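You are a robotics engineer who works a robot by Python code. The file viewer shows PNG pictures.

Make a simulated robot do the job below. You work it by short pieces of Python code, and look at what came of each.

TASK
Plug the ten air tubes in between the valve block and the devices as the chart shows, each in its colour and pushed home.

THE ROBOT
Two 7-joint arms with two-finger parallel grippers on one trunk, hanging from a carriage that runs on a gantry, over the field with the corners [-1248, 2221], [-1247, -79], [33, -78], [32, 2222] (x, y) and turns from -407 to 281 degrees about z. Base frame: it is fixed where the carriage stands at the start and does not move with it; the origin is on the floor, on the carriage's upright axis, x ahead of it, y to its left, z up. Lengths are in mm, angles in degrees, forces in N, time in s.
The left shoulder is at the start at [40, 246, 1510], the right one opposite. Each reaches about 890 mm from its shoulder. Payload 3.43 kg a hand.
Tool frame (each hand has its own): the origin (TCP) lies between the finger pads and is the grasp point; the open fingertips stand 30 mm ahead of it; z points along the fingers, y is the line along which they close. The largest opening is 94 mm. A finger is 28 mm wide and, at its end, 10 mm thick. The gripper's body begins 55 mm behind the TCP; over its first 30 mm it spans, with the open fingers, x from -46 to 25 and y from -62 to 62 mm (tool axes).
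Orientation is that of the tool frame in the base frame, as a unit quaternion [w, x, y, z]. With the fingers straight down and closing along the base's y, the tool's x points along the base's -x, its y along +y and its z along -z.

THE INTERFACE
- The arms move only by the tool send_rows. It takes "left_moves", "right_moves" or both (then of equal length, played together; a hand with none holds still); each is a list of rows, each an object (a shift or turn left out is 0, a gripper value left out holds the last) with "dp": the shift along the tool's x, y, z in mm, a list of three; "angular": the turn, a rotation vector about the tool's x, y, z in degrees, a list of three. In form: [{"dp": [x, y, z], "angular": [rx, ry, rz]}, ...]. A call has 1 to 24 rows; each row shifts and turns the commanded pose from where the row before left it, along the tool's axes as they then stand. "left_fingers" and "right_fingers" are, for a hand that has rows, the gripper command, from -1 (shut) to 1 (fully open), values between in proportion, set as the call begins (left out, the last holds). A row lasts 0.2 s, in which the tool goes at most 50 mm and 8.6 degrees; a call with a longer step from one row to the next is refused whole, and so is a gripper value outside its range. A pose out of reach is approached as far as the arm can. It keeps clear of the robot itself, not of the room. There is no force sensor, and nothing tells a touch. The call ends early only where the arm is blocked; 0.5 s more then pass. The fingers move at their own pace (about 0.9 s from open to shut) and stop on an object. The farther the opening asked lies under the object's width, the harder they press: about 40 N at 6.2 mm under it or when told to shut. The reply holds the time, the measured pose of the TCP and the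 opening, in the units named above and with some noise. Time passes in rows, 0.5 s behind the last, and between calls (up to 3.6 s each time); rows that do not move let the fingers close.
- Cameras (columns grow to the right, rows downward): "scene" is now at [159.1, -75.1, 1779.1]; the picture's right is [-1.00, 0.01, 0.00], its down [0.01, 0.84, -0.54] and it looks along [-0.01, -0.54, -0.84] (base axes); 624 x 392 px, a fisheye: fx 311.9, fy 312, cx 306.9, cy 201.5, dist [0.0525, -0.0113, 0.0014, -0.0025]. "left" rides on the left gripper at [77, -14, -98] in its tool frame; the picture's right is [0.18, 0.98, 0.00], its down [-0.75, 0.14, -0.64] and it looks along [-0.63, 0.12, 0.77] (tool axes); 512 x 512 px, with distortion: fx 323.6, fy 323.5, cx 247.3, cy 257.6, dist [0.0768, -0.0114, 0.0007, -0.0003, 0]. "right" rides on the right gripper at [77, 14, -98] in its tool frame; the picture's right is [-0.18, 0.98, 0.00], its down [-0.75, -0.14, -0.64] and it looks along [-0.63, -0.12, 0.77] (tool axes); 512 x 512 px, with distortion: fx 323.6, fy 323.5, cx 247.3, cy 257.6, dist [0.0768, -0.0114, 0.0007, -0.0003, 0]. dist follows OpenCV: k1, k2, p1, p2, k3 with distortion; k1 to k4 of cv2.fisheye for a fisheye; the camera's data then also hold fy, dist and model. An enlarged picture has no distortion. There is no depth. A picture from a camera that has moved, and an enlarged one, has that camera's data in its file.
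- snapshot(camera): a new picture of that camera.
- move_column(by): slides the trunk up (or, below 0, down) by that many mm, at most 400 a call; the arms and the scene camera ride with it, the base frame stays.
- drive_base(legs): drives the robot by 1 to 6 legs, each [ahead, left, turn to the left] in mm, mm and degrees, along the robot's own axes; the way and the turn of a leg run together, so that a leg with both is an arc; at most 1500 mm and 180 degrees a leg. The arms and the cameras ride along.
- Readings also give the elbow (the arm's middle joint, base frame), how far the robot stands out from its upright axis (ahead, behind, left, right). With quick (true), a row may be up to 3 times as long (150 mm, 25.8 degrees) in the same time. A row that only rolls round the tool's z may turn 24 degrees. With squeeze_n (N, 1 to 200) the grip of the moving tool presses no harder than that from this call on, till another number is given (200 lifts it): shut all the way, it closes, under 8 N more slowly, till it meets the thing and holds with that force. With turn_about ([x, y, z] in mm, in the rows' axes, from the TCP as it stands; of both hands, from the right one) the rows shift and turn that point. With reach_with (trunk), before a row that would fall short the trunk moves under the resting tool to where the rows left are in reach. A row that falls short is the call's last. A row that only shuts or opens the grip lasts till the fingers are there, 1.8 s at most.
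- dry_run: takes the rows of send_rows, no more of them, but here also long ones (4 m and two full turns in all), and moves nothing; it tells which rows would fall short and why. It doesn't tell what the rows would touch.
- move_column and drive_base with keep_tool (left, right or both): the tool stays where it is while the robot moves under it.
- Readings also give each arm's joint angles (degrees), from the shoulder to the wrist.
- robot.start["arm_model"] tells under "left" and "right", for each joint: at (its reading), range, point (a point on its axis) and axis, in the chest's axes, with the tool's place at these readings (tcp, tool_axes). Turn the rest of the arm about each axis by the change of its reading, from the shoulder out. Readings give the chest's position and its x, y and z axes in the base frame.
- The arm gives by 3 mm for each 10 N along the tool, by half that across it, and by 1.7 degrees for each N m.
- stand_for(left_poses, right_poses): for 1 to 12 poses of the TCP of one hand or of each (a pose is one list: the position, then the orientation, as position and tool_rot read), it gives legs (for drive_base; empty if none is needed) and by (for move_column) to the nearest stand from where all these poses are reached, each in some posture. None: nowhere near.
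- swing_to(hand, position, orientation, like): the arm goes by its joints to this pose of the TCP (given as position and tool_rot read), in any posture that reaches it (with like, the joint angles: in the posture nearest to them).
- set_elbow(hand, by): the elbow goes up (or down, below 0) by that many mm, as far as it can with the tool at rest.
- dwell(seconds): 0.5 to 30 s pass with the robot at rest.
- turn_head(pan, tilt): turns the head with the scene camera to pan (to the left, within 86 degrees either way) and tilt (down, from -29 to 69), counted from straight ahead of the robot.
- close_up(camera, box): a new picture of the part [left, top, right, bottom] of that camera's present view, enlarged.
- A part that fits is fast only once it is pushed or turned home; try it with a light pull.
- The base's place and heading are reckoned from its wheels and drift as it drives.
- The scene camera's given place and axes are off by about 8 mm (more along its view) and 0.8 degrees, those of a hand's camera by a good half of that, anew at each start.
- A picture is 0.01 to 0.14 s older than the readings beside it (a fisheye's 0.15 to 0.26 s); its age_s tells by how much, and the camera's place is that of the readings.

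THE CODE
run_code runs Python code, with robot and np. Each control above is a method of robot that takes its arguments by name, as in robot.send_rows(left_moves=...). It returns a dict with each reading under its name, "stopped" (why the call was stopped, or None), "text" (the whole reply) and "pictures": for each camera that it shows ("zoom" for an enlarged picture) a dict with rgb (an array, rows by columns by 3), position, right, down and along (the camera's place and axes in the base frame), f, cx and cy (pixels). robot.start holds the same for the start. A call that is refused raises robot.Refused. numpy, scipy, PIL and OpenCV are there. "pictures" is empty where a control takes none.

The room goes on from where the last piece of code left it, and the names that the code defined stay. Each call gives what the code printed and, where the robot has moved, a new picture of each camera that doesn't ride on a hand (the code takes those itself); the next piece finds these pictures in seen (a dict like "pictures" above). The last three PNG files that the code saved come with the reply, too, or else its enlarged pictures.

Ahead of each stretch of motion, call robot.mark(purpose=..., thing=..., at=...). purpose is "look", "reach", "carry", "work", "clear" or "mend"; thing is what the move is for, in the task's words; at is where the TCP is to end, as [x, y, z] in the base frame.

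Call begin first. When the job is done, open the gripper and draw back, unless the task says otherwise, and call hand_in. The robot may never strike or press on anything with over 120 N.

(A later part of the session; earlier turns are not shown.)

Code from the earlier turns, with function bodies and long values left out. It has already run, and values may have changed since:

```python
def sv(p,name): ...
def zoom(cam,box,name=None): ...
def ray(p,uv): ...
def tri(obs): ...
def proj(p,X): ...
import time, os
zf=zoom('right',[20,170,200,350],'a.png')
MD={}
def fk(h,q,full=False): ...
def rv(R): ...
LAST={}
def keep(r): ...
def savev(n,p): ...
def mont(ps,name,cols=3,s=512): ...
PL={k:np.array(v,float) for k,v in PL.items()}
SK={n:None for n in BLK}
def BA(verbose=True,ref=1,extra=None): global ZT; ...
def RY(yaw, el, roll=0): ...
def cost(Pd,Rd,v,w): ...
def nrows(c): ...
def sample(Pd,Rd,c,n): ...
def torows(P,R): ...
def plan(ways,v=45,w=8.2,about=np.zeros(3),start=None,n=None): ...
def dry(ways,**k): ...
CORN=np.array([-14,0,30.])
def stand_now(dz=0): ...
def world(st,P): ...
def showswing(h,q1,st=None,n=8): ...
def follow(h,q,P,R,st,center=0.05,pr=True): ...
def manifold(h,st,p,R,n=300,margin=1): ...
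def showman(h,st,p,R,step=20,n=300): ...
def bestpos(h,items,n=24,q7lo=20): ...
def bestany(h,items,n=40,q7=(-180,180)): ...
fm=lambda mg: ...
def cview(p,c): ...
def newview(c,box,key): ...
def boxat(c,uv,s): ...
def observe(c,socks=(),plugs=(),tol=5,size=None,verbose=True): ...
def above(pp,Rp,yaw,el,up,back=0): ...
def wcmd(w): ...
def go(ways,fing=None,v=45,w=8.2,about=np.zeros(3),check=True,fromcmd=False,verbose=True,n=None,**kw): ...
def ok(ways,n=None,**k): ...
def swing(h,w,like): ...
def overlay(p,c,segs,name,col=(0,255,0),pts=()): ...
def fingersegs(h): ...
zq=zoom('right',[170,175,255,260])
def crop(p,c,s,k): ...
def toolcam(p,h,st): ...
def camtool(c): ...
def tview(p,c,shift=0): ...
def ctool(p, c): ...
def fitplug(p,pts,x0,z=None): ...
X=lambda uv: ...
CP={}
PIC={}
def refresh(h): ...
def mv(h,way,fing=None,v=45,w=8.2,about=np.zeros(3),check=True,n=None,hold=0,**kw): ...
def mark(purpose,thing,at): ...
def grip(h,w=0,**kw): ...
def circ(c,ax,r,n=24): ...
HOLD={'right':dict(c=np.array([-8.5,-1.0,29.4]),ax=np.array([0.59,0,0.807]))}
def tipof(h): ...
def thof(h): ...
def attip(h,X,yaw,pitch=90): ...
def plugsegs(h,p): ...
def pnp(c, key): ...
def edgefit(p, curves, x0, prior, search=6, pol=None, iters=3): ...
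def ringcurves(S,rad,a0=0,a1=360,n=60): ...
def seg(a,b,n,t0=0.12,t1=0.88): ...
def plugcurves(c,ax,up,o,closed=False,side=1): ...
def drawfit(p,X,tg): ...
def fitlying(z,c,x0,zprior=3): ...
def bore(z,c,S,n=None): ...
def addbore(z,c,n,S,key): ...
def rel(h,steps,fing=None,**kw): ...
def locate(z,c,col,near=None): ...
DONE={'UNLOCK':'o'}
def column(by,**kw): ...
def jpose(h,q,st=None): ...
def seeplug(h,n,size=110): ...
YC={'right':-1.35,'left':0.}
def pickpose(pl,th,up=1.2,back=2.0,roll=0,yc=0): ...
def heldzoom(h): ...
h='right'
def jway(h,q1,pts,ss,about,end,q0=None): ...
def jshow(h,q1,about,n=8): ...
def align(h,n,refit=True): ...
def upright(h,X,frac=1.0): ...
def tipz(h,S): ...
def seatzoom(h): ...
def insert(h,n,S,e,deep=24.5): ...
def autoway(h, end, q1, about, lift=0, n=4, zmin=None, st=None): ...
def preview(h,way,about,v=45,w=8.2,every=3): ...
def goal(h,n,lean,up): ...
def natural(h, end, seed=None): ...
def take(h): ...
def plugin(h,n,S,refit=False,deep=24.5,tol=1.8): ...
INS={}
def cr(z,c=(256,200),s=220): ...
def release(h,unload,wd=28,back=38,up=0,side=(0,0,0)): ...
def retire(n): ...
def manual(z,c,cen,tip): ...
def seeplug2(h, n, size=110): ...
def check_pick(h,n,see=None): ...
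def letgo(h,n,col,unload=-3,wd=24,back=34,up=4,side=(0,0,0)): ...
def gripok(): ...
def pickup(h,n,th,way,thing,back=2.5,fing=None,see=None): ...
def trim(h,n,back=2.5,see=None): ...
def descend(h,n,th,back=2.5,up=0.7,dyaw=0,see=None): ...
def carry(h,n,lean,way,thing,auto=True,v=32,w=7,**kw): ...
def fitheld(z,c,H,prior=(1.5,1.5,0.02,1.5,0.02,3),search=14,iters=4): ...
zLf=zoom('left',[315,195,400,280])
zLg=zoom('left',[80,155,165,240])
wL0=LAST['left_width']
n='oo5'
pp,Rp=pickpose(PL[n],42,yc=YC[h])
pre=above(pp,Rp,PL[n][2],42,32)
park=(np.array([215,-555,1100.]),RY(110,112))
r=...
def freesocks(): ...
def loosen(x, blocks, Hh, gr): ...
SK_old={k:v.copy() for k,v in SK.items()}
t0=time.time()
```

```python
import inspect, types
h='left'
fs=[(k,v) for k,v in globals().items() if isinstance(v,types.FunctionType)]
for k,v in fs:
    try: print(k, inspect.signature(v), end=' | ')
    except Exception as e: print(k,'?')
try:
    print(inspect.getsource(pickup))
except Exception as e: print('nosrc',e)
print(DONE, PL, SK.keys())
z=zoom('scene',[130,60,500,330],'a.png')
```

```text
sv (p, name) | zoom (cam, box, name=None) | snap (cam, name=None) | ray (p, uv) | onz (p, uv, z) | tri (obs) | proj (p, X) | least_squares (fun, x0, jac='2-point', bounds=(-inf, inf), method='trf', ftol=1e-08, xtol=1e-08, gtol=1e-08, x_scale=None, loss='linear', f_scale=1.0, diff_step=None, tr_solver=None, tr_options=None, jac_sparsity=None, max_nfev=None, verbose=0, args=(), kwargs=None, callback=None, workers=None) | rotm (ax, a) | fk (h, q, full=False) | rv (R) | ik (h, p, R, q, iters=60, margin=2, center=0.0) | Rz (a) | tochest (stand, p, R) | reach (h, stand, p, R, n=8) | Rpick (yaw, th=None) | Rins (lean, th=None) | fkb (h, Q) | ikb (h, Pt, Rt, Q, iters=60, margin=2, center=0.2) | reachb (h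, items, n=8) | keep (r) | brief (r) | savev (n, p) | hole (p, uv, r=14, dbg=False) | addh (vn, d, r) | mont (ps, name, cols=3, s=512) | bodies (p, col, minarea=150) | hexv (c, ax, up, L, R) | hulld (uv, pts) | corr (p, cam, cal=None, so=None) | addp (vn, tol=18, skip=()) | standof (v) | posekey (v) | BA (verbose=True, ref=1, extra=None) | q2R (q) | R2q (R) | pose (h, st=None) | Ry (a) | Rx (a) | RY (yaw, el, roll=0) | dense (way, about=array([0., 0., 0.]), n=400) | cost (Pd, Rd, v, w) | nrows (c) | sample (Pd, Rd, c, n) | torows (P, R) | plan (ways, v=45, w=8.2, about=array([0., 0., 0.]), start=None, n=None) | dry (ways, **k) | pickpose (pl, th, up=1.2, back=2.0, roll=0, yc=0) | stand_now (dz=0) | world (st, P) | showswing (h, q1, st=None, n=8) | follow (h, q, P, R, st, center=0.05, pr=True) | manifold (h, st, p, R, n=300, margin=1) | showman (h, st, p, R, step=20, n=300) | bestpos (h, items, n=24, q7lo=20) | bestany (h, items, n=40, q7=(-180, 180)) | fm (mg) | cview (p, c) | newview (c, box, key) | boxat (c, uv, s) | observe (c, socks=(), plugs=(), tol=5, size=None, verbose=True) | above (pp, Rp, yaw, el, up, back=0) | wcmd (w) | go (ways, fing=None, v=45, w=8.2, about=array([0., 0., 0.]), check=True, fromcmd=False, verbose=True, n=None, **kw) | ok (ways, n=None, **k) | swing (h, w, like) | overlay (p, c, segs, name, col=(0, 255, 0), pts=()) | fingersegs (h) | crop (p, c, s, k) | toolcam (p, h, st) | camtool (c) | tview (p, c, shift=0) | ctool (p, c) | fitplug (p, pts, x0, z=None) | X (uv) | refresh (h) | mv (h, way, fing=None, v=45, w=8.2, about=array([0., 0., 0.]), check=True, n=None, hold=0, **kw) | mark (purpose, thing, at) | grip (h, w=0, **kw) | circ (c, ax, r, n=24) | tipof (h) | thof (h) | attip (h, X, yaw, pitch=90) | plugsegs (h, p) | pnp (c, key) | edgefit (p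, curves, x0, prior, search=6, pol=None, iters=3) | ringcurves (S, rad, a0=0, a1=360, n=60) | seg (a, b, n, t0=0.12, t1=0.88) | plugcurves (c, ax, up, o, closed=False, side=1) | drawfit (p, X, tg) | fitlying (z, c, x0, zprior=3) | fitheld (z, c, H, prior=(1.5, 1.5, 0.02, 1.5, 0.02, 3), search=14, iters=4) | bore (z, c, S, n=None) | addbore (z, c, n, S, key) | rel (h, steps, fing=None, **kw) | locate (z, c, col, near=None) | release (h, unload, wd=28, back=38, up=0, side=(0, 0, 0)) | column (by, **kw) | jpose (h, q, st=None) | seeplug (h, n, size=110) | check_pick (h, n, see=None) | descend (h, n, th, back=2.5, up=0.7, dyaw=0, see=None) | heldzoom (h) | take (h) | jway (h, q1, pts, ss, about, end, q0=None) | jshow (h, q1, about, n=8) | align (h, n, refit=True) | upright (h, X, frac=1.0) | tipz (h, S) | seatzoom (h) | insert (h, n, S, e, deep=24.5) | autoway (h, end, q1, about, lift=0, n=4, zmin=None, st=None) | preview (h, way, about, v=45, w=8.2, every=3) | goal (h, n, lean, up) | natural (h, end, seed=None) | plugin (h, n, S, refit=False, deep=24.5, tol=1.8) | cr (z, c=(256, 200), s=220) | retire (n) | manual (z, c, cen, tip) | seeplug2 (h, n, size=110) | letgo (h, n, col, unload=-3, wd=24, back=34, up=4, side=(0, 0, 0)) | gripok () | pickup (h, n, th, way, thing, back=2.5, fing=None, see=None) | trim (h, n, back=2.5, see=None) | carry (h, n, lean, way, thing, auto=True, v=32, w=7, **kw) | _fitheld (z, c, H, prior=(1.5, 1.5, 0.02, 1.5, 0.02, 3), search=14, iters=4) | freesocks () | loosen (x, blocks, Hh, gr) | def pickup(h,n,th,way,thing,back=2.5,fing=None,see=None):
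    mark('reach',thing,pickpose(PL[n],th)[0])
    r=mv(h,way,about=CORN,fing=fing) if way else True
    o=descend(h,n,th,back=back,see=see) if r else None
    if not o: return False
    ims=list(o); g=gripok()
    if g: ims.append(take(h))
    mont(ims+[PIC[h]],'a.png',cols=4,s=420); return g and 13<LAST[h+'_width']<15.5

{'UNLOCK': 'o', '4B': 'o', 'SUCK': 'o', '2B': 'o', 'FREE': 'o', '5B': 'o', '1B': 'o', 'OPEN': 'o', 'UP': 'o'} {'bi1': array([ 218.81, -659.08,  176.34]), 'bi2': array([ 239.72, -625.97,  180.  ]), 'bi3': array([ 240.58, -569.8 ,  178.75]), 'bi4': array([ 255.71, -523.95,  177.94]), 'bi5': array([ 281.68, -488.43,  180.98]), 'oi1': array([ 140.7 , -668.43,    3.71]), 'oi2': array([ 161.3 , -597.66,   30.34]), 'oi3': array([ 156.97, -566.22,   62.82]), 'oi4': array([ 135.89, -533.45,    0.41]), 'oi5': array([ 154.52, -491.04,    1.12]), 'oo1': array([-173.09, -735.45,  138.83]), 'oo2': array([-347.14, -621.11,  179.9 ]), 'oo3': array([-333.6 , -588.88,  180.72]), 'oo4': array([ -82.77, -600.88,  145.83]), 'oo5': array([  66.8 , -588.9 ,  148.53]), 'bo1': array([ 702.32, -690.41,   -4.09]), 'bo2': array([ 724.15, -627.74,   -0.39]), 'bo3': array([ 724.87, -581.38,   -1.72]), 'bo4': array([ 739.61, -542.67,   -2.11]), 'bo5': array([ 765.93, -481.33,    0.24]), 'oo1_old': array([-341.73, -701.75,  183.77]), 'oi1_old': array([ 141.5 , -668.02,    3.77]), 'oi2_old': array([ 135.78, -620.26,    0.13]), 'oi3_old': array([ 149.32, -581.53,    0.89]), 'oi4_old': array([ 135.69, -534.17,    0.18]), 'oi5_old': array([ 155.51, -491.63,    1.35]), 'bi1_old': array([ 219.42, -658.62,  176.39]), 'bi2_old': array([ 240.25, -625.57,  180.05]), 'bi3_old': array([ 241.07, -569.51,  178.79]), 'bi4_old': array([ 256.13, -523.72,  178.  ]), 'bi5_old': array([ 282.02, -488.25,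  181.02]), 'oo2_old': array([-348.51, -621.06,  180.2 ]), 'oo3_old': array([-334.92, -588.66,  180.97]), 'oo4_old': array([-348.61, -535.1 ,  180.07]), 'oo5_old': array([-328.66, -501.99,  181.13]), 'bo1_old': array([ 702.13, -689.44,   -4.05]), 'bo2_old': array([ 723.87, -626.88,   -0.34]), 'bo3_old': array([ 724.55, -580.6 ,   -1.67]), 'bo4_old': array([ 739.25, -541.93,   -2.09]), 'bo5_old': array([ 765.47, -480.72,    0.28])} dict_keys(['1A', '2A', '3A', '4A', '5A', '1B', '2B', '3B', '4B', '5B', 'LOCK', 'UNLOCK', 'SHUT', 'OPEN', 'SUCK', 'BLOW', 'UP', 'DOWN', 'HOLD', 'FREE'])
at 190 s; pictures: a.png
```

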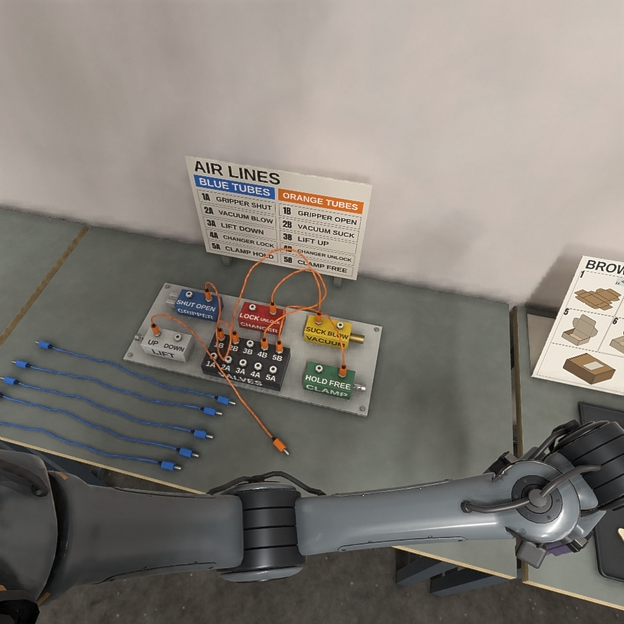

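```python
h='left'
z=zoom('scene',[200,150,380,300],'a.png')
z2=zoom('scene',[265,235,335,305],'b.png')
print(locate(z2,'S','o',near=PL['oo5']))
HOLD['left']=dict(c=np.array([-6.8,0,29.2]),ax=np.array([np.sin(np.radians(38)),0,np.cos(np.radians(38))]))
for th in (38,42):
    pp,Rp=pickpose(PL['oo5'],th,yc=0); pre=above(pp,Rp,PL['oo5'][2],th,34)
    print('pick th',th,pp.round()); showman(h,stand_now(),pp,Rp,step=25)
for lean in (80,95,110):
    print('3B',lean); showman(h,stand_now(),*goal(h,'3B',lean,0),step=25)
print(MD[h]['rng'])
```

```text
[(array([  66.45, -588.67,  148.58]), np.float64(0.34), array([151.,  33.]))]
pick th 38 [  81. -598.  891.]
    [  37.   45.  -98.   43.  -19.   55. -163.] m 9 elbow [ 277. -512. 1320.]
    [  42.   45. -116.   45.    9.   56. -139.] m 31 elbow [ 274. -518. 1327.]
    [  42.   45. -118.   44.   12.   56. -137.] m 29 elbow [ 273. -518. 1327.]
    [  34.   33. -133.   17.   56.   57.  -96.] m 14 elbow [ 242. -474. 1273.]
    [ 33.  10.  72.  25.  52. -91. -13.] m 23 elbow [ 153. -458. 1261.]
    [ 33.   9.  72.  27.  51. -91. -12.] m 24 elbow [ 151. -455. 1259.]
    [ 27.   2.  72.  43.  22. -99.  15.] m 16 elbow [ 132. -410. 1235.]
    [ 25.   5.  82.  38. -35. -97.  62.] m 18 elbow [ 157. -408. 1229.]
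    [ 25.   8.  82.  33. -44. -95.  71.] m 20 elbow [ 173. -415. 1231.]
    [ 37.  31. -83.  14. -57.  59. 160.] m 12 elbow [ 200. -494. 1288.]
    [ 36.  34. -80.  20. -55.  56. 163.] m 9 elbow [ 218. -498. 1292.]
pick th 42 [  80. -597.  892.]
    [  39.   48.  -97.   49.  -21.   48. -163.] m 9 elbow [ 287. -518. 1332.]
    [  45.   47. -118.   51.    4.   49. -143.] m 29 elbow [ 279. -529. 1343.]
    [  47.   46. -124.   51.   11.   49. -137.] m 23 elbow [ 274. -531. 1344.]
    [  49.   40. -144.   43.   40.   45. -112.] m 3 elbow [ 248. -529. 1333.]
    [  31.   29. -144.    6.   67.   50.  -81.] m 3 elbow [ 236. -454. 1256.]
    [ 33.   6.  70.  31.  58. -90. -18.] m 25 elbow [ 136. -447. 1256.]
    [ 31.   4.  67.  37.  52. -94. -12.] m 21 elbow [ 130. -431. 1247.]
    [ 26.  -1.  68.  48.  25. -98.  13.] m 17 elbow [ 119. -395. 1231.]
    [ 24.   0.  80.  46. -33. -98.  61.] m 17 elbow [ 137. -391. 1224.]
    [ 23.   9.  77.  31. -59. -90.  87.] m 25 elbow [ 185. -414. 1230.]
    [ 25.  23.  53.   8. -68. -64. 100.] m 6 elbow [ 238. -465. 1265.]
    [ 22.  17.  66.  19. -66. -78.  96.] m 17 elbow [ 219. -437. 1243.]
    [ 33.  35. -62.  22. -65.  38. 153.] m 19 elbow [ 230. -498. 1293.]
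    [ 32.  39. -66.  32. -57.  40. 163.] m 9 elbow [ 257. -498. 1299.]
3B 80
    [  73.    4.  140.   80.   16.  -41. -139.] m 7 elbow [  43. -531. 1406.]
    [  61.   -7.  122.   80.   13.  -45. -114.] m 16 elbow [  11. -475. 1352.]
    [  60.   -8.  120.   80.   12.  -46. -111.] m 15 elbow [  10. -468. 1345.]
    [ 46. -14. 101.  80.   7. -48. -86.] m 9 elbow [  15. -411. 1291.]
    [ 19. -11.  67.  80.  -5. -48. -39.] m 12 elbow [  95. -328. 1215.]
    [  6.  -3.  49.  80. -11. -46. -13.] m 20 elbow [ 172. -304. 1195.]
    [ 15.  -9.  62.  80.  -7. -48. -32.] m 14 elbow [ 116. -319. 1207.]
    [ -3.   9.  33.  80. -15. -43.  12.] m 32 elbow [ 252. -305. 1198.]
    [-10.  25.  16.  80. -16. -38.  37.] m 48 elbow [ 331. -330. 1225.]
    [-11.  33.   7.  80. -15. -36.  49.] m 55 elbow [ 363. -351. 1247.]
    [ -4.  57. -28.  80.  -9. -31.  84.] m 62 elbow [ 410. -436. 1333.]
    [ 21.  67. -69.  80.  -4. -29. 105.] m 64 elbow [ 397. -494. 1388.]
    [ -1.  59. -34.  80.  -9. -30.  88.] m 64 elbow [ 410. -446. 1342.]
    [  44.   68. -100.   81.   -1.  -29.  116.] m 47 elbow [ 377. -522. 1415.]
3B 95
    [  71.   -4.  137.   81.    5.  -32. -114.] m 10 elbow [   9. -504. 1398.]
    [  69.   -5.  134.   81.    5.  -32. -110.] m 13 elbow [   4. -496. 1391.]
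    [ 54. -16. 110.  81.   9. -34. -84.] m 7 elbow [ -10. -426. 1324.]
    [ 21. -15.  63.  81.  12. -40. -38.] m 8 elbow [  72. -325. 1223.]
    [ 10.  -8.  47.  81.  10. -43. -17.] m 15 elbow [ 135. -304. 1200.]
    [ 19. -14.  61.  81.  12. -41. -34.] m 9 elbow [  82. -321. 1218.]
    [ -1.   6.  27.  81.   6. -46.  11.] m 29 elbow [ 228. -302. 1194.]
    [ -7.  19.  14.  81.   2. -47.  35.] m 42 elbow [ 298. -322. 1211.]
    [ -8.  35.  -3.  81.  -4. -46.  62.] m 58 elbow [ 360. -368. 1252.]
    [ -4.  50. -22.  81.  -8. -45.  86.] m 62 elbow [ 389. -420. 1301.]
    [  9.  60. -45.  81. -11. -43. 106.] m 63 elbow [ 392. -468. 1346.]
    [ 24.  64. -68.  81. -12. -41. 119.] m 53 elbow [ 381. -499. 1376.]
    [  53.   64. -108.   81.  -12.  -39.  138.] m 34 elbow [ 349. -540. 1416.]
3B 110
    [ 69.  -9. 133.  79.   3. -19. -94.] m 14 elbow [ -12. -482. 1389.]
    [ 64. -13. 124.  79.   7. -19. -86.] m 10 elbow [ -19. -458. 1367.]
    [ 41. -19.  86.  78.  20. -25. -55.] m 4 elbow [   1. -377. 1282.]
    [ 13.  -8.  42.  77.  29. -38. -15.] m 15 elbow [ 116. -319. 1207.]
    [  3.   5.  21.  77.  27. -47.  12.] m 28 elbow [ 205. -319. 1196.]
    [ -2.  18.   6.  78.  20. -53.  37.] m 41 elbow [ 275. -339. 1209.]
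    [ -3.  30.  -5.  78.  11. -56.  59.] m 53 elbow [ 322. -367. 1233.]
    [ -3.  36. -11.  79.   5. -57.  72.] m 58 elbow [ 342. -386. 1250.]
    [  8.  52. -35.  78. -14. -55. 110.] m 60 elbow [ 369. -455. 1312.]
    [ 24.  58. -60.  77. -23. -52. 132.] m 40 elbow [ 360. -498. 1353.]
    [ 11.  54. -42.  78. -17. -54. 116.] m 56 elbow [ 368. -468. 1324.]
    [ 32.  60. -72.  77. -25. -50. 139.] m 33 elbow [ 352. -513. 1368.]
    [  59.   57. -113.   77.  -29.  -43.  163.] m 9 elbow [ 309. -557. 1414.]
[[ -66.  170.]
 [ -23.  147.]
 [-147.  147.]
 [   2.  144.]
 [ -84.   84.]
 [-115.  115.]
 [-172.  172.]]
at 190 s; pictures: a.png, b.png
```

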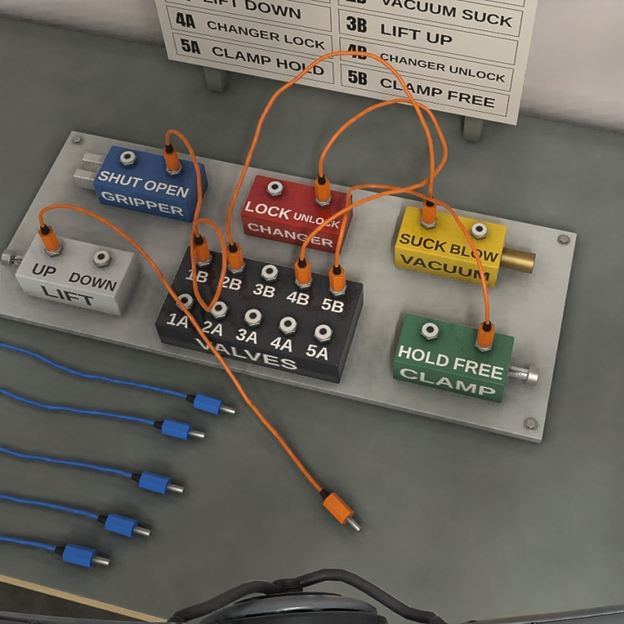

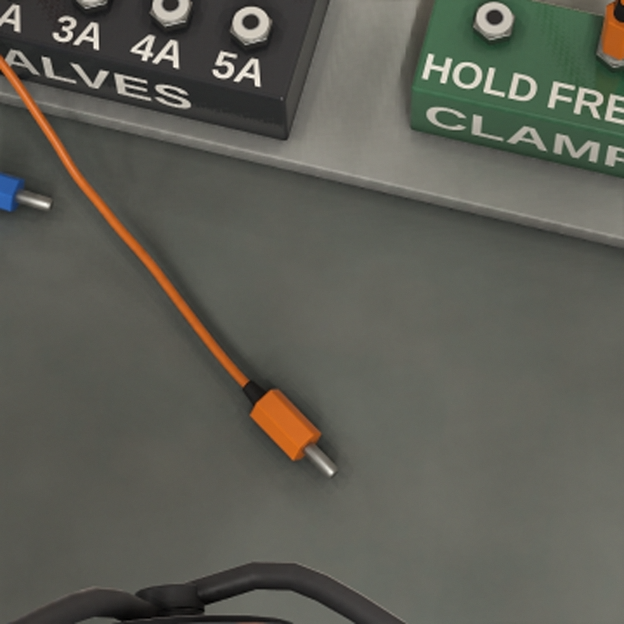

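```python
PL['oo5']=np.array([66.5,-588.7,148.5])
def turnlen(h,qa,qb,n=30):
    Rs=[fk(h,np.array(qa,float)+(np.array(qb,float)-qa)*s)[1] for s in np.linspace(0,1,n)]
    return round(sum(np.degrees(np.linalg.norm(rv(b@a.T))) for a,b in zip(Rs,Rs[1:]))), round(np.degrees(np.linalg.norm(rv(Rs[-1]@Rs[0].T))))
q0=np.array(LAST['left_joint angles'])
for qa in ([23,9,77,31,-59,-90,87],[24,0,80,46,-33,-98,61],[26,-1,68,48,25,-98,13],[33,35,-62,22,-65,38,153]):
    print(qa,'from now',turnlen(h,q0,qa),[ (qb[6],turnlen(h,qa,qb)) for qb in ([-1,6,27,81,6,-46,11],[-8,35,-3,81,-4,-46,62],[9,60,-45,81,-11,-43,106])])
th=42
pp,Rp=pickpose(PL['oo5'],th,yc=0); pre=above(pp,Rp,PL['oo5'][2],th,34)
showman(h,stand_now(),*pre,step=20)
```

```text
[23, 9, 77, 31, -59, -90, 87] from now (109, 105) [(11, (100, 99)), (62, (109, 99)), (106, (120, 99))]
[24, 0, 80, 46, -33, -98, 61] from now (106, 104) [(11, (101, 99)), (62, (110, 99)), (106, (121, 99))]
[26, -1, 68, 48, 25, -98, 13] from now (105, 104) [(11, (101, 98)), (62, (115, 98)), (106, (131, 98))]
[33, 35, -62, 22, -65, 38, 153] from now (145, 105) [(11, (146, 98)), (62, (113, 98)), (106, (101, 98))]
    [  36.   53.  -86.   58.  -33.   42. -170.] m 2 elbow [ 317. -519. 1349.]
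    [  48.   54. -113.   62.   -7.   45. -150.] m 22 elbow [ 306. -538. 1373.]
    [  52.   53. -121.   62.    1.   45. -144.] m 26 elbow [ 299. -543. 1378.]
    [  57.   49. -137.   61.   19.   44. -130.] m 10 elbow [ 280. -552. 1383.]
    [  31.    6.   58.   35.   78. -101.  -32.] m 6 elbow [ 133. -442. 1254.]
    [  27.    2.   55.   45.   66. -106.  -19.] m 9 elbow [ 127. -414. 1238.]
    [  24.   -3.   59.   56.   43. -106.    2.] m 9 elbow [ 115. -384. 1227.]
    [  24.   -4.   61.   57.   37. -106.    6.] m 9 elbow [ 112. -379. 1226.]
    [  24.   -7.   70.   62.    8. -105.   29.] m 10 elbow [ 101. -367. 1225.]
    [  25.   -7.   73.   62.   -2. -105.   37.] m 10 elbow [  99. -367. 1225.]
    [  26.   -7.   79.   61.  -20. -106.   51.] m 9 elbow [ 100. -372. 1227.]
    [  28.    1.   90.   46.  -64. -106.   88.] m 9 elbow [ 136. -404. 1231.]
    [  27.    5.   90.   39.  -73. -104.   98.] m 11 elbow [ 156. -414. 1232.]
    [ 22.  38. -28.  36. -77.  13. 149.] m 7 elbow [ 279. -479. 1286.]
    [ 23.  43. -42.  43. -69.  23. 157.] m 15 elbow [ 294. -486. 1298.]
    [ 27.  48. -60.  51. -55.  34. 171.] m 1 elbow [ 310. -499. 1319.]
    [ 27.  48. -59.  50. -56.  34. 170.] m 2 elbow [ 310. -498. 1318.]
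at 190 s; pictures: none, as the robot has not moved
```

```python
pre=above(pp,Rp,PL['oo5'][2],th+2,36)
q1=natural(h,pre,[24,-7,70,62,8,-105,29]); refresh(h); jshow(h,q1,CORN)
a=CP[h][0]+CP[h][1]@CORN; b=pre[0]+pre[1]@CORN; print(a,b)
way=jway(h,q1,[a+(b-a)*[.3,.25,.15],a+(b-a)*[.62,.6,.42],a+(b-a)*[.9,.9,.78]],[.28,.58,.87],CORN,pre)
preview(h,way,CORN)
```

```text
posture [  23.   -8.   69.   65.    7. -105.   31.] margin 10.0
   0.0 pt [-317. -494. 1141.] z [-0.  0. -1.] y [ 0.79 -0.61 -0.  ]
   0.12 pt [-282. -545. 1123.] z [-0.03  0.1  -0.99] y [ 0.9  -0.44 -0.07]
   0.25 pt [-239. -587. 1099.] z [-0.08  0.2  -0.98] y [ 0.96 -0.24 -0.13]
   0.38 pt [-189. -619. 1069.] z [-0.15  0.28 -0.95] y [ 0.99 -0.03 -0.16]
   0.5 pt [-136. -637. 1036.] z [-0.23  0.35 -0.91] y [ 0.97  0.18 -0.17]
   0.62 pt [ -80. -643. 1000.] z [-0.32  0.4  -0.86] y [ 0.91  0.39 -0.16]
   0.75 pt [ -26. -637.  965.] z [-0.41  0.42 -0.81] y [ 0.81  0.57 -0.12]
   0.88 pt [  24. -618.  930.] z [-0.52  0.41 -0.75] y [ 0.68  0.73 -0.07]
   1.0 pt [  68. -590.  898.] z [-0.61  0.38 -0.69] y [ 0.52  0.85 -0.  ]
[-319.42 -493.8  1142.34] [  68.21 -589.74  897.53]
   0 pt [-319. -494. 1142.] cam [-268. -405. 1282.] wrist [-311. -483. 1362.] q [  32.  -12.  -32.   77.   20. -111.   15.]
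   3 pt [-241. -509. 1120.] cam [-211. -432. 1272.] wrist [-225. -530. 1339.] q [  19.  -14.  -12.   90.   -0. -113.   34.]
   6 pt [-150. -531. 1081.] cam [-138. -478. 1246.] wrist [-114. -585. 1292.] q [  11.  -19.   10.   98.   -7. -113.   39.]
   9 pt [ -61. -556. 1028.] cam [ -57. -533. 1199.] wrist [   5. -632. 1224.] q [  12.  -20.   30.   95.    3. -113.   32.]
   12 pt [  21. -578.  960.] cam [  30. -586. 1133.] wrist [ 123. -661. 1137.] q [  19.  -16.   54.   82.    4. -112.   32.]
   15 pt [  68. -590.  898.] cam [  87. -618. 1067.] wrist [ 195. -667. 1060.] q [  23.   -8.   68.   64.    9. -105.   29.]
15 rows (False, "left hand would fall short: row 4, 5, 6, 7 (row 4: the arm would meet the robot's body; short by 32.0 mm and 8.0 degrees; another posture of the arm reaches the last pose; with reach_with the robot looks for a place from which the rows are in reach)")
at 190 s; pictures: scene
```

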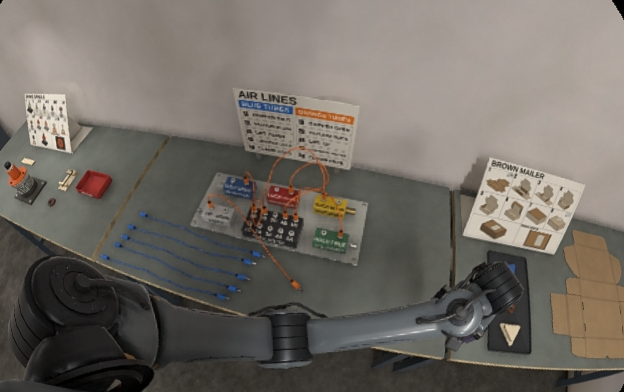

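```python
way=jway(h,q1,[[-235,-575,1100],[-130,-620,1040],[-20,-622,972],[35,-606,930]],[.25,.5,.75,.9],CORN,pre)
preview(h,way,CORN)
```

```text
0 pt [-319. -494. 1142.] cam [-268. -405. 1282.] wrist [-311. -483. 1362.] q [  32.  -12.  -32.   77.   20. -111.   15.]
   3 pt [-258. -559. 1112.] cam [-228. -482. 1264.] wrist [-241. -580. 1331.] q [  29.  -10.  -17.   77.   25. -112.   13.]
   6 pt [-171. -610. 1064.] cam [-159. -557. 1228.] wrist [-134. -664. 1275.] q [  26.   -8.    2.   75.   30. -111.   11.]
   9 pt [ -74. -621. 1006.] cam [ -69. -598. 1178.] wrist [  -8. -697. 1203.] q [  22.   -8.   21.   74.   35. -111.    9.]
   12 pt [  16. -614.  946.] cam [  24. -622. 1119.] wrist [ 117. -697. 1123.] q [  22.   -6.   42.   67.   38. -109.    7.]
   15 pt [  68. -590.  898.] cam [  87. -618. 1067.] wrist [ 195. -667. 1060.] q [  23.   -5.   58.   60.   40. -106.    5.]
15 rows (True, 'every row is in reach')
at 190 s; pictures: scene
```

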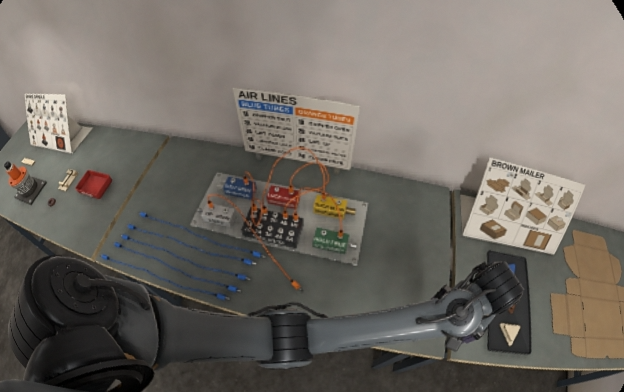

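```python
mark('reach','orange tube 3B - LIFT UP, free plug',pp)
r=mv(h,way,about=CORN,fing=24)
f,vs=observe('L',freesocks(),['bi1','bi2','bi3','bi4'])
pl,cc,z,im=seeplug2(h,'oo5'); 
pl2,cc2,z2,im2=seeplug(h,'oo5')
ov=overlay(PIC[h],'L',fingersegs(h),None)
mont([PIC[h],im,ov],'a.png')
```

```text
STOPPED stopped in row 7 (left hand): the arm was blocked (arm near the robot's body); the commanded pose is now the measured one t: 191.8
left_position: [-180.6, -597.2, 1105.9]
left_tool_rot: [-0.15, 0.725, 0.67, 0.043]
left_width: 24.1
left_joint angles: [26.0, -8.4, -1.5, 76.7, 27.7, -111.7, 12.1]
left_elbow: [54.5, -362.3, 1241.2]
right_position: [-478.3, -154.6, 1098.9]
right_tool_rot: [0.015, 0.979, 0.068, -0.189]
right_width: 60.5
right_joint angles: [-13.2, 5.3, 17.1, 122.0, -49.9, -92.3, 79.7]
right_elbow: [-194.0, 108.6, 1196.1]
left joints allow a turn about the tool's z of: [0.0, -180.0]
trunk travel left (down, up): [-683.0, 98.0]
robot x, y, heading: [29.4, -73.2, -127.6]
stands out: [622.0, 94.0, 312.0, 411.0]
chest position: [29.8, -73.9, 1530.3]
chest axes: [[-0.613, -0.7901, -0.0003], [0.7901, -0.613, 0.0006], [-0.0006, 0.0001, 1.0]]
head pan, tilt: [51.9, 55.1]
stopped in row 7 (left hand): the arm was blocked (arm near the robot's body); the commanded pose is now the measured one
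left 15 rows t=191.8 err [-259.3   -1.4  177.8] [-32.55  -6.48 -57.77] cam-read [-0.4 -0.2  0.4] w 24.1 q [26, -8, -2, 77, 28, -112, 12]
Lv30 []
oo5 at [  68.8 -590.3] yaw 148.4 z edge 871.2 fit 0.5
at 192 s; pictures: scene, a.png
```

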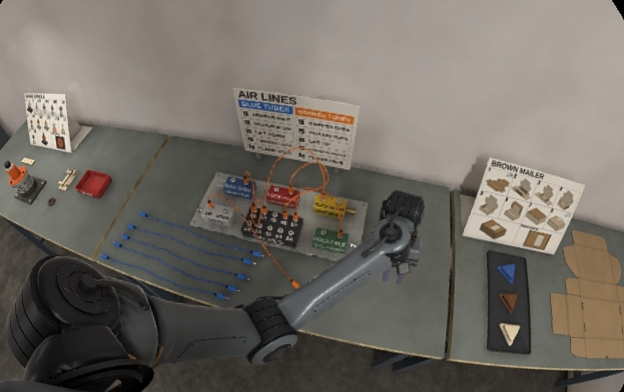

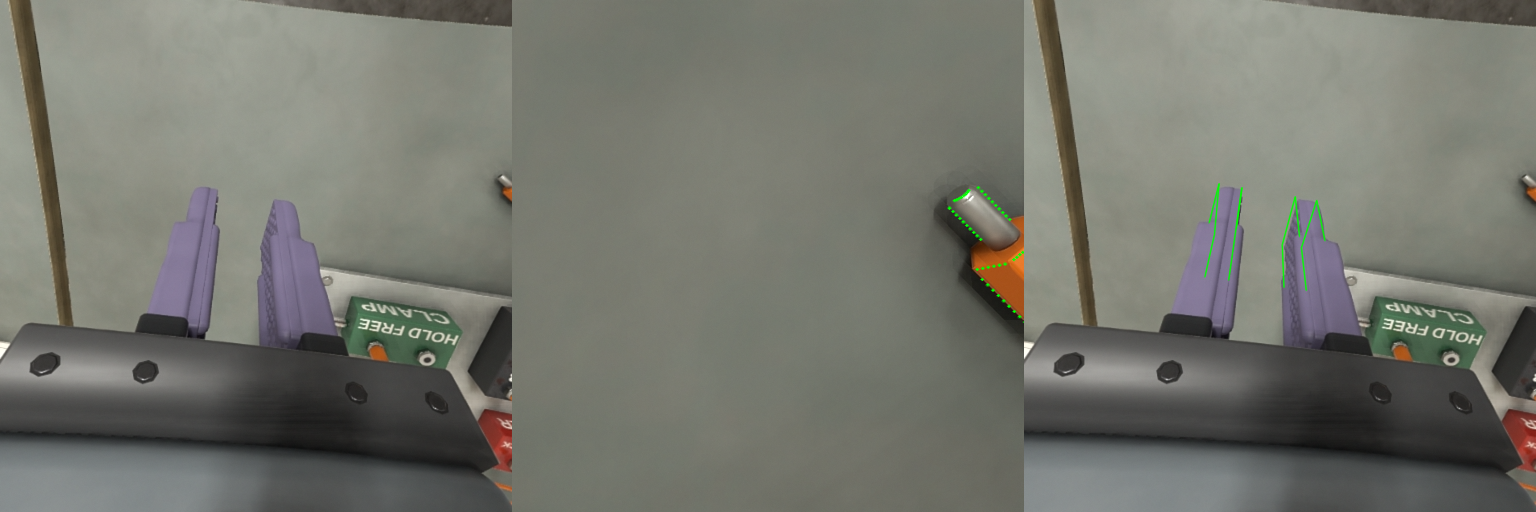

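```python
pre=above(pp,Rp,PL['oo5'][2],th,32)
q1=natural(h,pre,[24,-3,62,57,30,-104,10]); refresh(h); a=CP[h][0]+CP[h][1]@CORN; print(a)
way=jway(h,q1,[[-150,-612,1010],[-75,-612,950],[10,-602,912]],[.15,.45,.8],CORN,pre)
preview(h,way,CORN,every=2)
# how near is the guard at the last pose? try small turns there
for extra in ([0,0,10],[0,0,25]):
    print(extra, ok({h:way+[(pre[0]+extra,pre[1])]},start={h:CP[h]},about=CORN)[1][:150])
print(ok({h:way+[(pp,Rp)]},start={h:CP[h]},about=CORN)[1][:150])
```

```text
posture [  24.   -5.   63.   58.   31. -105.   11.] margin 10.0
[-186.53 -602.54 1074.03]
   0 pt [-187. -603. 1074.] cam [-171. -543. 1236.] wrist [-155. -650. 1287.] q [  26.   -9.   -2.   76.   28. -111.   12.]
   2 pt [-152. -612. 1012.] cam [-144. -564. 1179.] wrist [-111. -671. 1221.] q [  25.  -10.    9.   69.   30. -105.   10.]
   4 pt [ -93. -612.  961.] cam [ -90. -587. 1132.] wrist [ -31. -687. 1159.] q [  24.  -10.   24.   65.   33. -102.    8.]
   6 pt [ -34. -609.  929.] cam [ -29. -607. 1103.] wrist [  53. -693. 1114.] q [  24.   -9.   38.   62.   36. -102.    6.]
   8 pt [  28. -599.  906.] cam [  43. -619. 1077.] wrist [ 144. -683. 1073.] q [  25.   -6.   53.   59.   38. -104.    5.]
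   10 pt [  68. -590.  894.] cam [  92. -621. 1062.] wrist [ 200. -670. 1051.] q [  24.   -3.   60.   56.   39. -106.    4.]
10 rows (True, 'every row is in reach')
[0, 0, 10] every row is in reach
[0, 0, 25] every row is in reach
every row is in reach
at 192 s; pictures: scene
```

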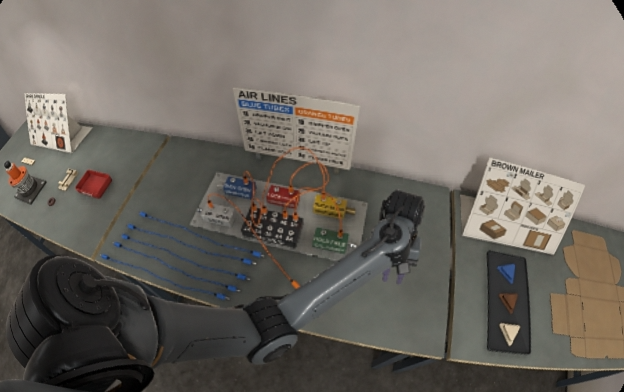

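```python
r=mv(h,way,about=CORN,v=40)
f,vs=observe('L',freesocks(),['bi1','bi2','bi3','bi4'])
pl,cc,z,im=seeplug2(h,'oo5'); 
pl2,cc2,z2,im2=seeplug(h,'oo5')
ov=overlay(PIC[h],'L',fingersegs(h),None)
mont([PIC[h],im,ov],'a.png')
```

```text
left 11 rows t=194.5 err [-1.3  1.4  0.6] [-0.22  0.14 -0.05] cam-read [-0.2  0.8  0.6] w 24.1 q [24, -4, 61, 58, 36, -106, 6]
Lv31 []
oo5 at [  65.6 -588.1] yaw 148.3 z edge 868.1 fit 0.72
oo5 at [  65.6 -588.1] yaw 148.4 148.3 | z table 867.3 mask 864.8 edge 868.1 fit 3.32 0.74
at 194 s; pictures: scene, a.png
```

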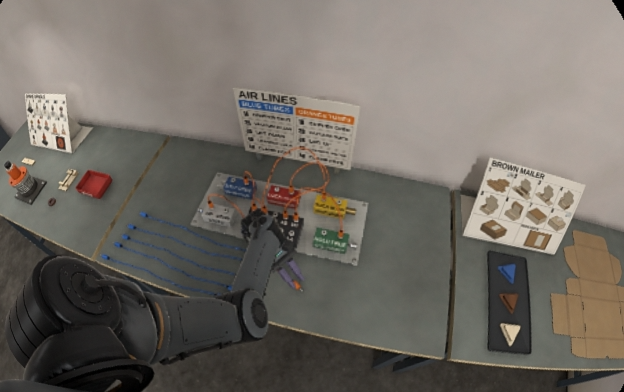

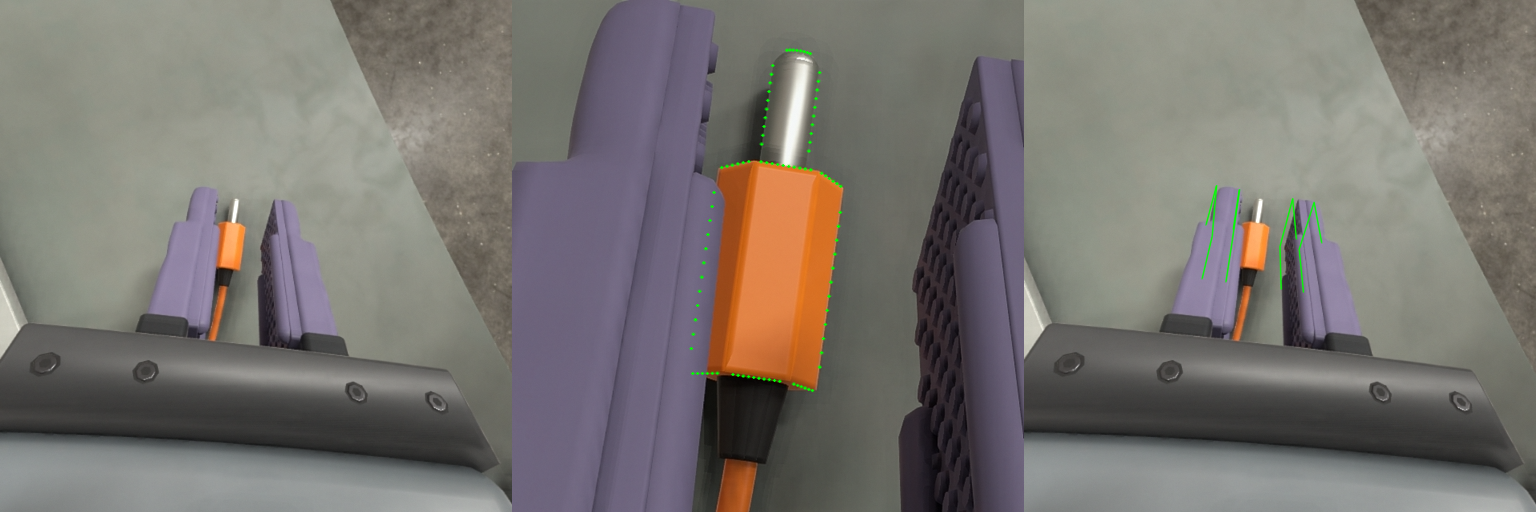

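```python
za=zoom(h,[200,165,300,265],'a.png'); print(za['rgb'].shape)
q=tview(za,'L'); w=LAST['left_width']
print(w,proj(q,np.array([[14,-w/2,30],[14,w/2,30],[-14,w/2,30],[-14,-w/2,30]])))
qs=[]
for bx in ([205,178,229,202],[264,190,288,214]):
    z_=zoom(h,bx); qs.append(z_)
mont(qs,'b.png',cols=2,s=512)
```

```text
(512, 512, 3)
24.1 [[ 84.26 114.9 ]
 [357.41 161.64]
 [291.18 407.94]
 [ 47.24 370.92]]
at 194 s; pictures: a.png, b.png
```

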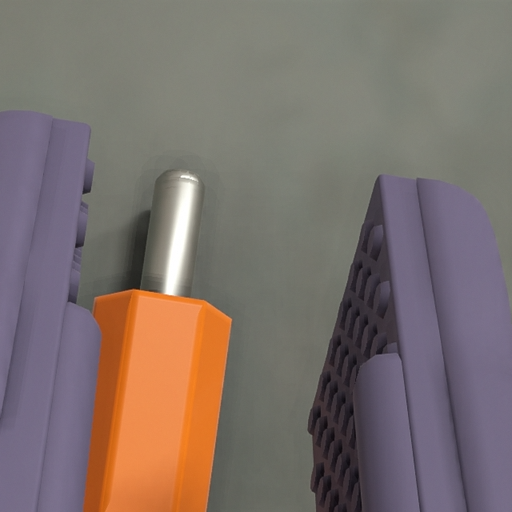

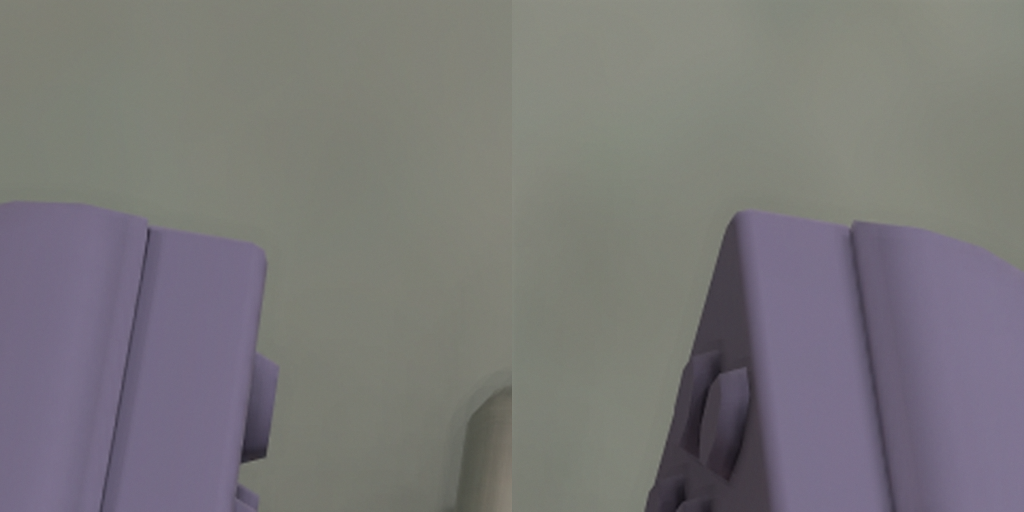

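```python
def hit(z_,uv,c,i,val):
    q=tview(z_,c); d=ray(q,np.array(uv,float)); d=np.array(d).reshape(-1)[-3:]; o=q['position']; return o+d*(val-o[i])/d[i]
for (u1,u2) in (((268,246),(225,210)),((149,228),(339,228))):
    for i,val in ((2,30),(0,13)):
        A=hit(qs[0],u1,'L',i,val); B=hit(qs[1],u2,'L',i,val); print(i,A,B,'mid y',((A[1]+B[1])/2).round(2),'gap',(B[1]-A[1]).round(2))
# same for the right hand, which has been calibrated well (opening 60)
refresh('right'); q=tview(PIC['right'],'R'); wr=LAST['right_width']; uv=proj(q,np.array([[13,-wr/2-1.35-.6,30],[13,wr/2-1.35+.6,30]])); print(wr,uv)
qr=[zoom('right',boxat('R',u,24)) for u in uv]; mont(qr,'b.png',cols=2,s=512)
```

```text
2 [ 13.21 -11.35  30.  ] [13.15 14.22 30.  ] mid y 1.44 gap 25.57
0 [ 13.   -11.35  30.38] [13.   14.28 30.27] mid y 1.47 gap 25.63
2 [ 13.14 -14.65  30.  ] [13.2  17.54 30.  ] mid y 1.45 gap 32.2
0 [ 13.   -14.66  30.25] [13.   17.63 30.36] mid y 1.48 gap 32.28
60.5 [[180.97 193.48]
 [316.95 171.02]]
at 194 s; pictures: b.png
```

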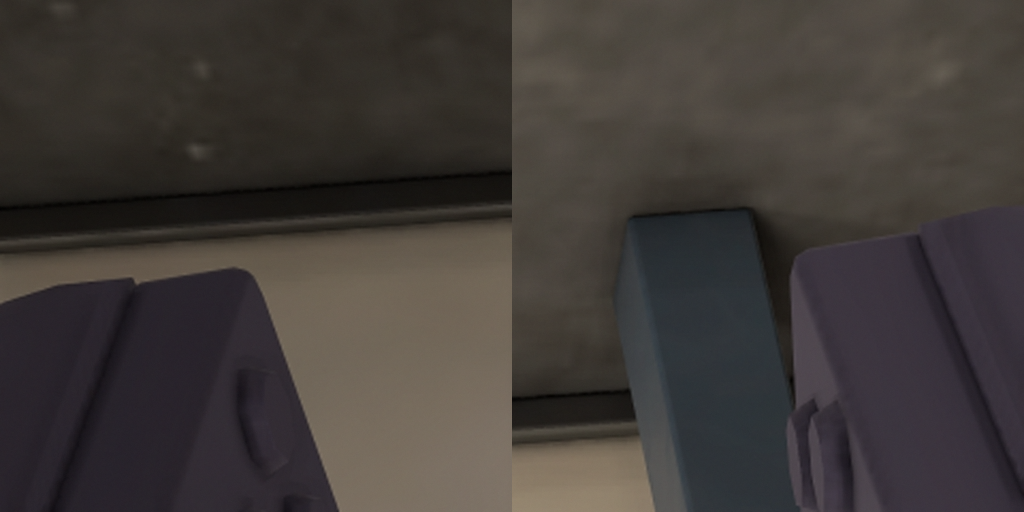

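```python
for (u1,u2) in (((249,266),(796-512,254)),((134,283),(920-512,234))):
    for i,val in ((2,30),(0,13)):
        A=hit(qr[0],u1,'R',i,val); B=hit(qr[1],u2,'R',i,val); print(i,A,B,'mid y',((A[1]+B[1])/2).round(2),'gap',(B[1]-A[1]).round(2))
print(wL0, [k for k in ('zLf','zLg') if k in globals()])
mont([zLg,zLf],'b.png',cols=2,s=512)
```

```text
2 [ 12.96 -32.4   30.  ] [12.92 30.28 30.  ] mid y -1.06 gap 62.68
0 [ 13.   -32.38  29.91] [13.   30.26 29.84] mid y -1.06 gap 62.63
2 [ 13.01 -35.86  30.  ] [12.91 33.64 30.  ] mid y -1.11 gap 69.49
0 [ 13.   -35.87  30.03] [13.   33.61 29.82] mid y -1.13 gap 69.47
94.1 ['zLf', 'zLg']
at 194 s; pictures: b.png
```

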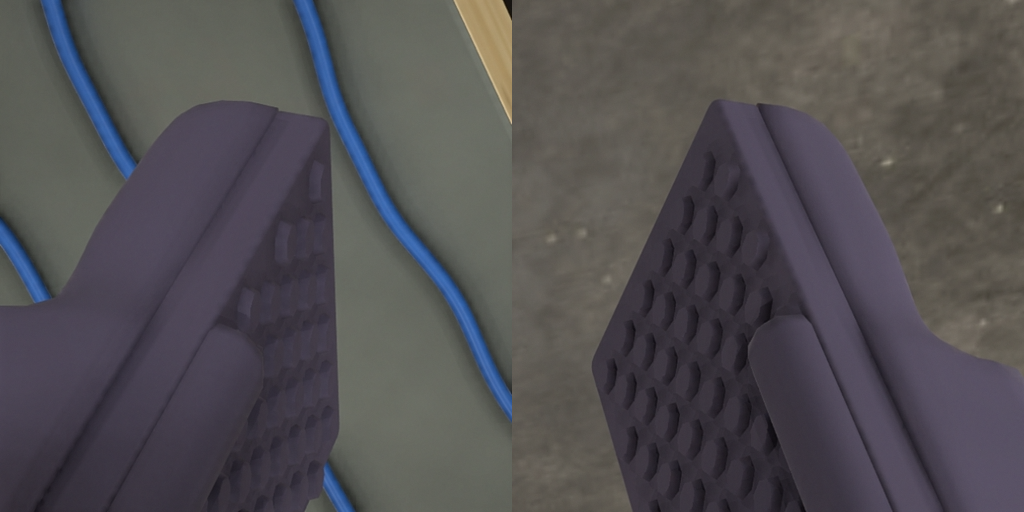

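```python
A=hit(zLg,(329,118),'L',2,30); B=hit(zLf,(205,98),'L',2,30); print(A,B,(A[1]+B[1])/2,B[1]-A[1])
YC['left']=1.45
o=descend(h,'oo5',th,back=3.0,see=seeplug2)
print(INS['d'],gripok())
mont(list(o)+[PIC[h]],'a.png')
```

```text
[ 13.29 -46.5   30.  ] [13.3  49.47 30.  ] 1.4878816292190784 95.97156134892813
oo5 at [  65.6 -588.1] yaw 148.3 z edge 868.2 fit 0.71
left 6 rows t=195.8 err [ 1.6 -0.8  0.1] [0.3  0.19 0.12] cam-read [ 0.2 -0.8  0.7] w 24.1 q [27, 0, 68, 45, 33, -98, 6]
oo5 at [  66.8 -588.4] yaw 148.5 z edge 867.2 fit 0.76
corner vs plug: along -3.5 side 0.2 below axis 5.5 yaw off -0.1
(np.float64(-3.5095974595425656), np.float64(0.22497020742565965), np.float64(5.528916682807676)) True
at 196 s; pictures: scene, a.png
```

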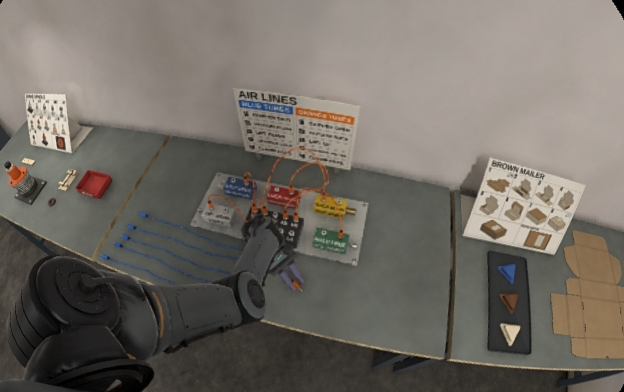

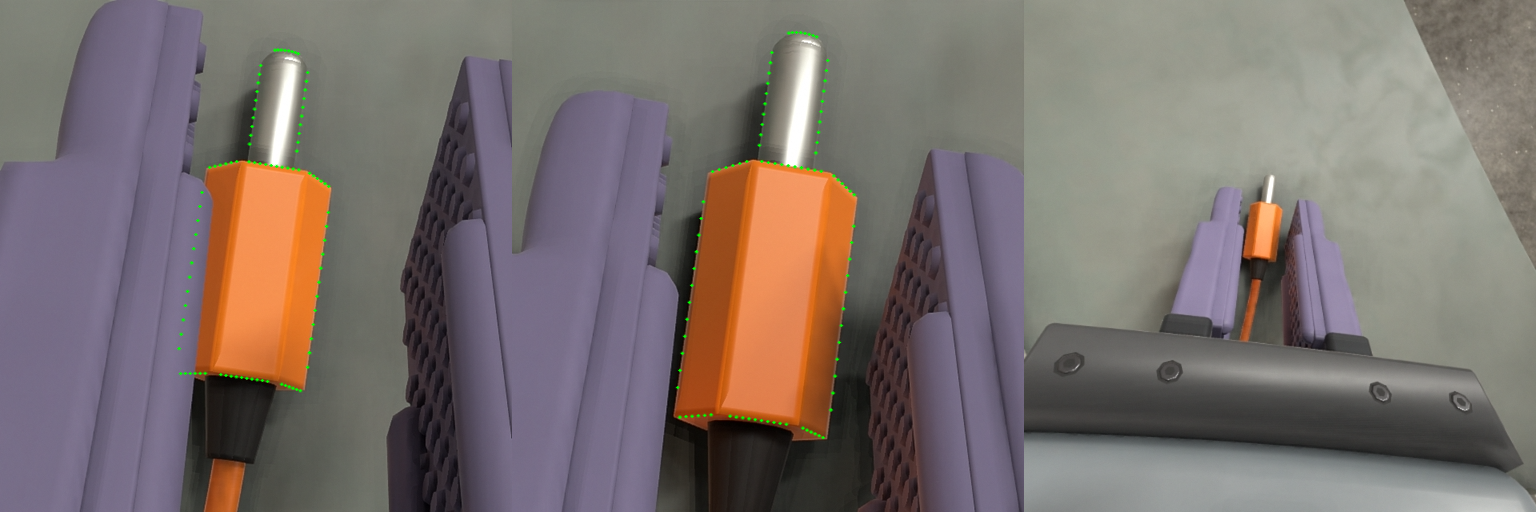

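```python
im=take(h)
end=goal(h,'3B',92,18); p,R=CP[h]; tip0=p+R@tipof(h); print(tip0,thof(h))
q1=natural(h,end,[-1,6,27,81,6,-46,11]); jshow(h,q1,tipof(h))
way=jway(h,q1,[tip0+[6,-8,36],[115,-650,950],[186,-755,952]],[0.12,0.52,0.9],tipof(h),end)
preview(h,way,tipof(h),v=32,w=7,every=2)
mont([im,PIC[h]],'a.png')
```

```text
grip t 196.5 w 14.3 moved [ 0.  -0.  -0.1] None
held {'c': array([-7.41,  1.41, 28.92]), 'ax': array([ 0.67, -0.01,  0.75])} [ 0.04 -0.04 -0.    0.4  -0.    0.36] 0.87
[  41.76 -573.48  866.79] 41.69057603070311
posture [ -4.   7.  27.  85.   4. -43.  13.] margin 30.0
   0.0 pt [  43. -573.  867.] z [-0.64  0.39 -0.67] y [0.52 0.85 0.  ]
   0.12 pt [ 107. -592.  840.] z [-0.47  0.32 -0.82] y [ 0.58  0.81 -0.01]
   0.25 pt [ 164. -619.  828.] z [-0.29  0.22 -0.93] y [ 0.65  0.76 -0.02]
   0.38 pt [ 212. -652.  828.] z [-0.12  0.09 -0.99] y [ 0.73  0.68 -0.03]
   0.5 pt [ 245. -687.  840.] z [ 0.01 -0.07 -1.  ] y [ 0.8   0.59 -0.03]
   0.62 pt [ 260. -723.  859.] z [ 0.1  -0.23 -0.97] y [ 0.88  0.48 -0.02]
   0.75 pt [ 256. -755.  883.] z [ 0.13 -0.39 -0.91] y [ 0.94  0.35 -0.02]
   0.88 pt [ 233. -780.  910.] z [ 0.11 -0.54 -0.83] y [ 0.98  0.2  -0.01]
   1.0 pt [ 194. -792.  937.] z [ 0.02 -0.66 -0.75] y [1.   0.03 0.  ]
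   0 pt [  42. -573.  867.] cam [  93. -623. 1030.] wrist [ 201. -673. 1018.] q [ 27.   0.  67.  45.  33. -97.   6.]
   2 pt [  46. -579.  897.] cam [  71. -612. 1070.] wrist [ 176. -668. 1080.] q [  21.   -6.   52.   65.   41. -102.    6.]
   4 pt [  58. -592.  920.] cam [  53. -599. 1097.] wrist [ 150. -660. 1132.] q [  13.   -7.   38.   78.   43. -102.    9.]
   6 pt [  79. -613.  937.] cam [  49. -590. 1111.] wrist [ 132. -652. 1169.] q [  7.  -3.  26.  86.  43. -99.  12.]
   8 pt [ 104. -638.  948.] cam [  52. -585. 1110.] wrist [ 119. -643. 1189.] q [  3.   2.  17.  91.  43. -93.  15.]
   10 pt [ 128. -666.  951.] cam [  68. -580. 1095.] wrist [ 119. -632. 1189.] q [ -1.   4.  15.  94.  40. -84.  14.]
   12 pt [ 157. -701.  952.] cam [ 101. -584. 1074.] wrist [ 137. -625. 1179.] q [ -3.   2.  19.  95.  32. -72.   8.]
   14 pt [ 181. -741.  952.] cam [ 136. -599. 1049.] wrist [ 158. -626. 1162.] q [ -4.   1.  24.  93.  20. -59.   7.]
   16 pt [ 192. -783.  942.] cam [ 167. -623. 1016.] wrist [ 182. -637. 1133.] q [ -4.   4.  28.  87.   6. -46.   9.]
   17 pt [ 194. -792.  937.] cam [ 173. -630. 1007.] wrist [ 188. -641. 1124.] q [ -4.   5.  28.  85.   4. -43.  10.]
17 rows (True, 'every row is in reach')
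at 197 s; pictures: scene, a.png
```

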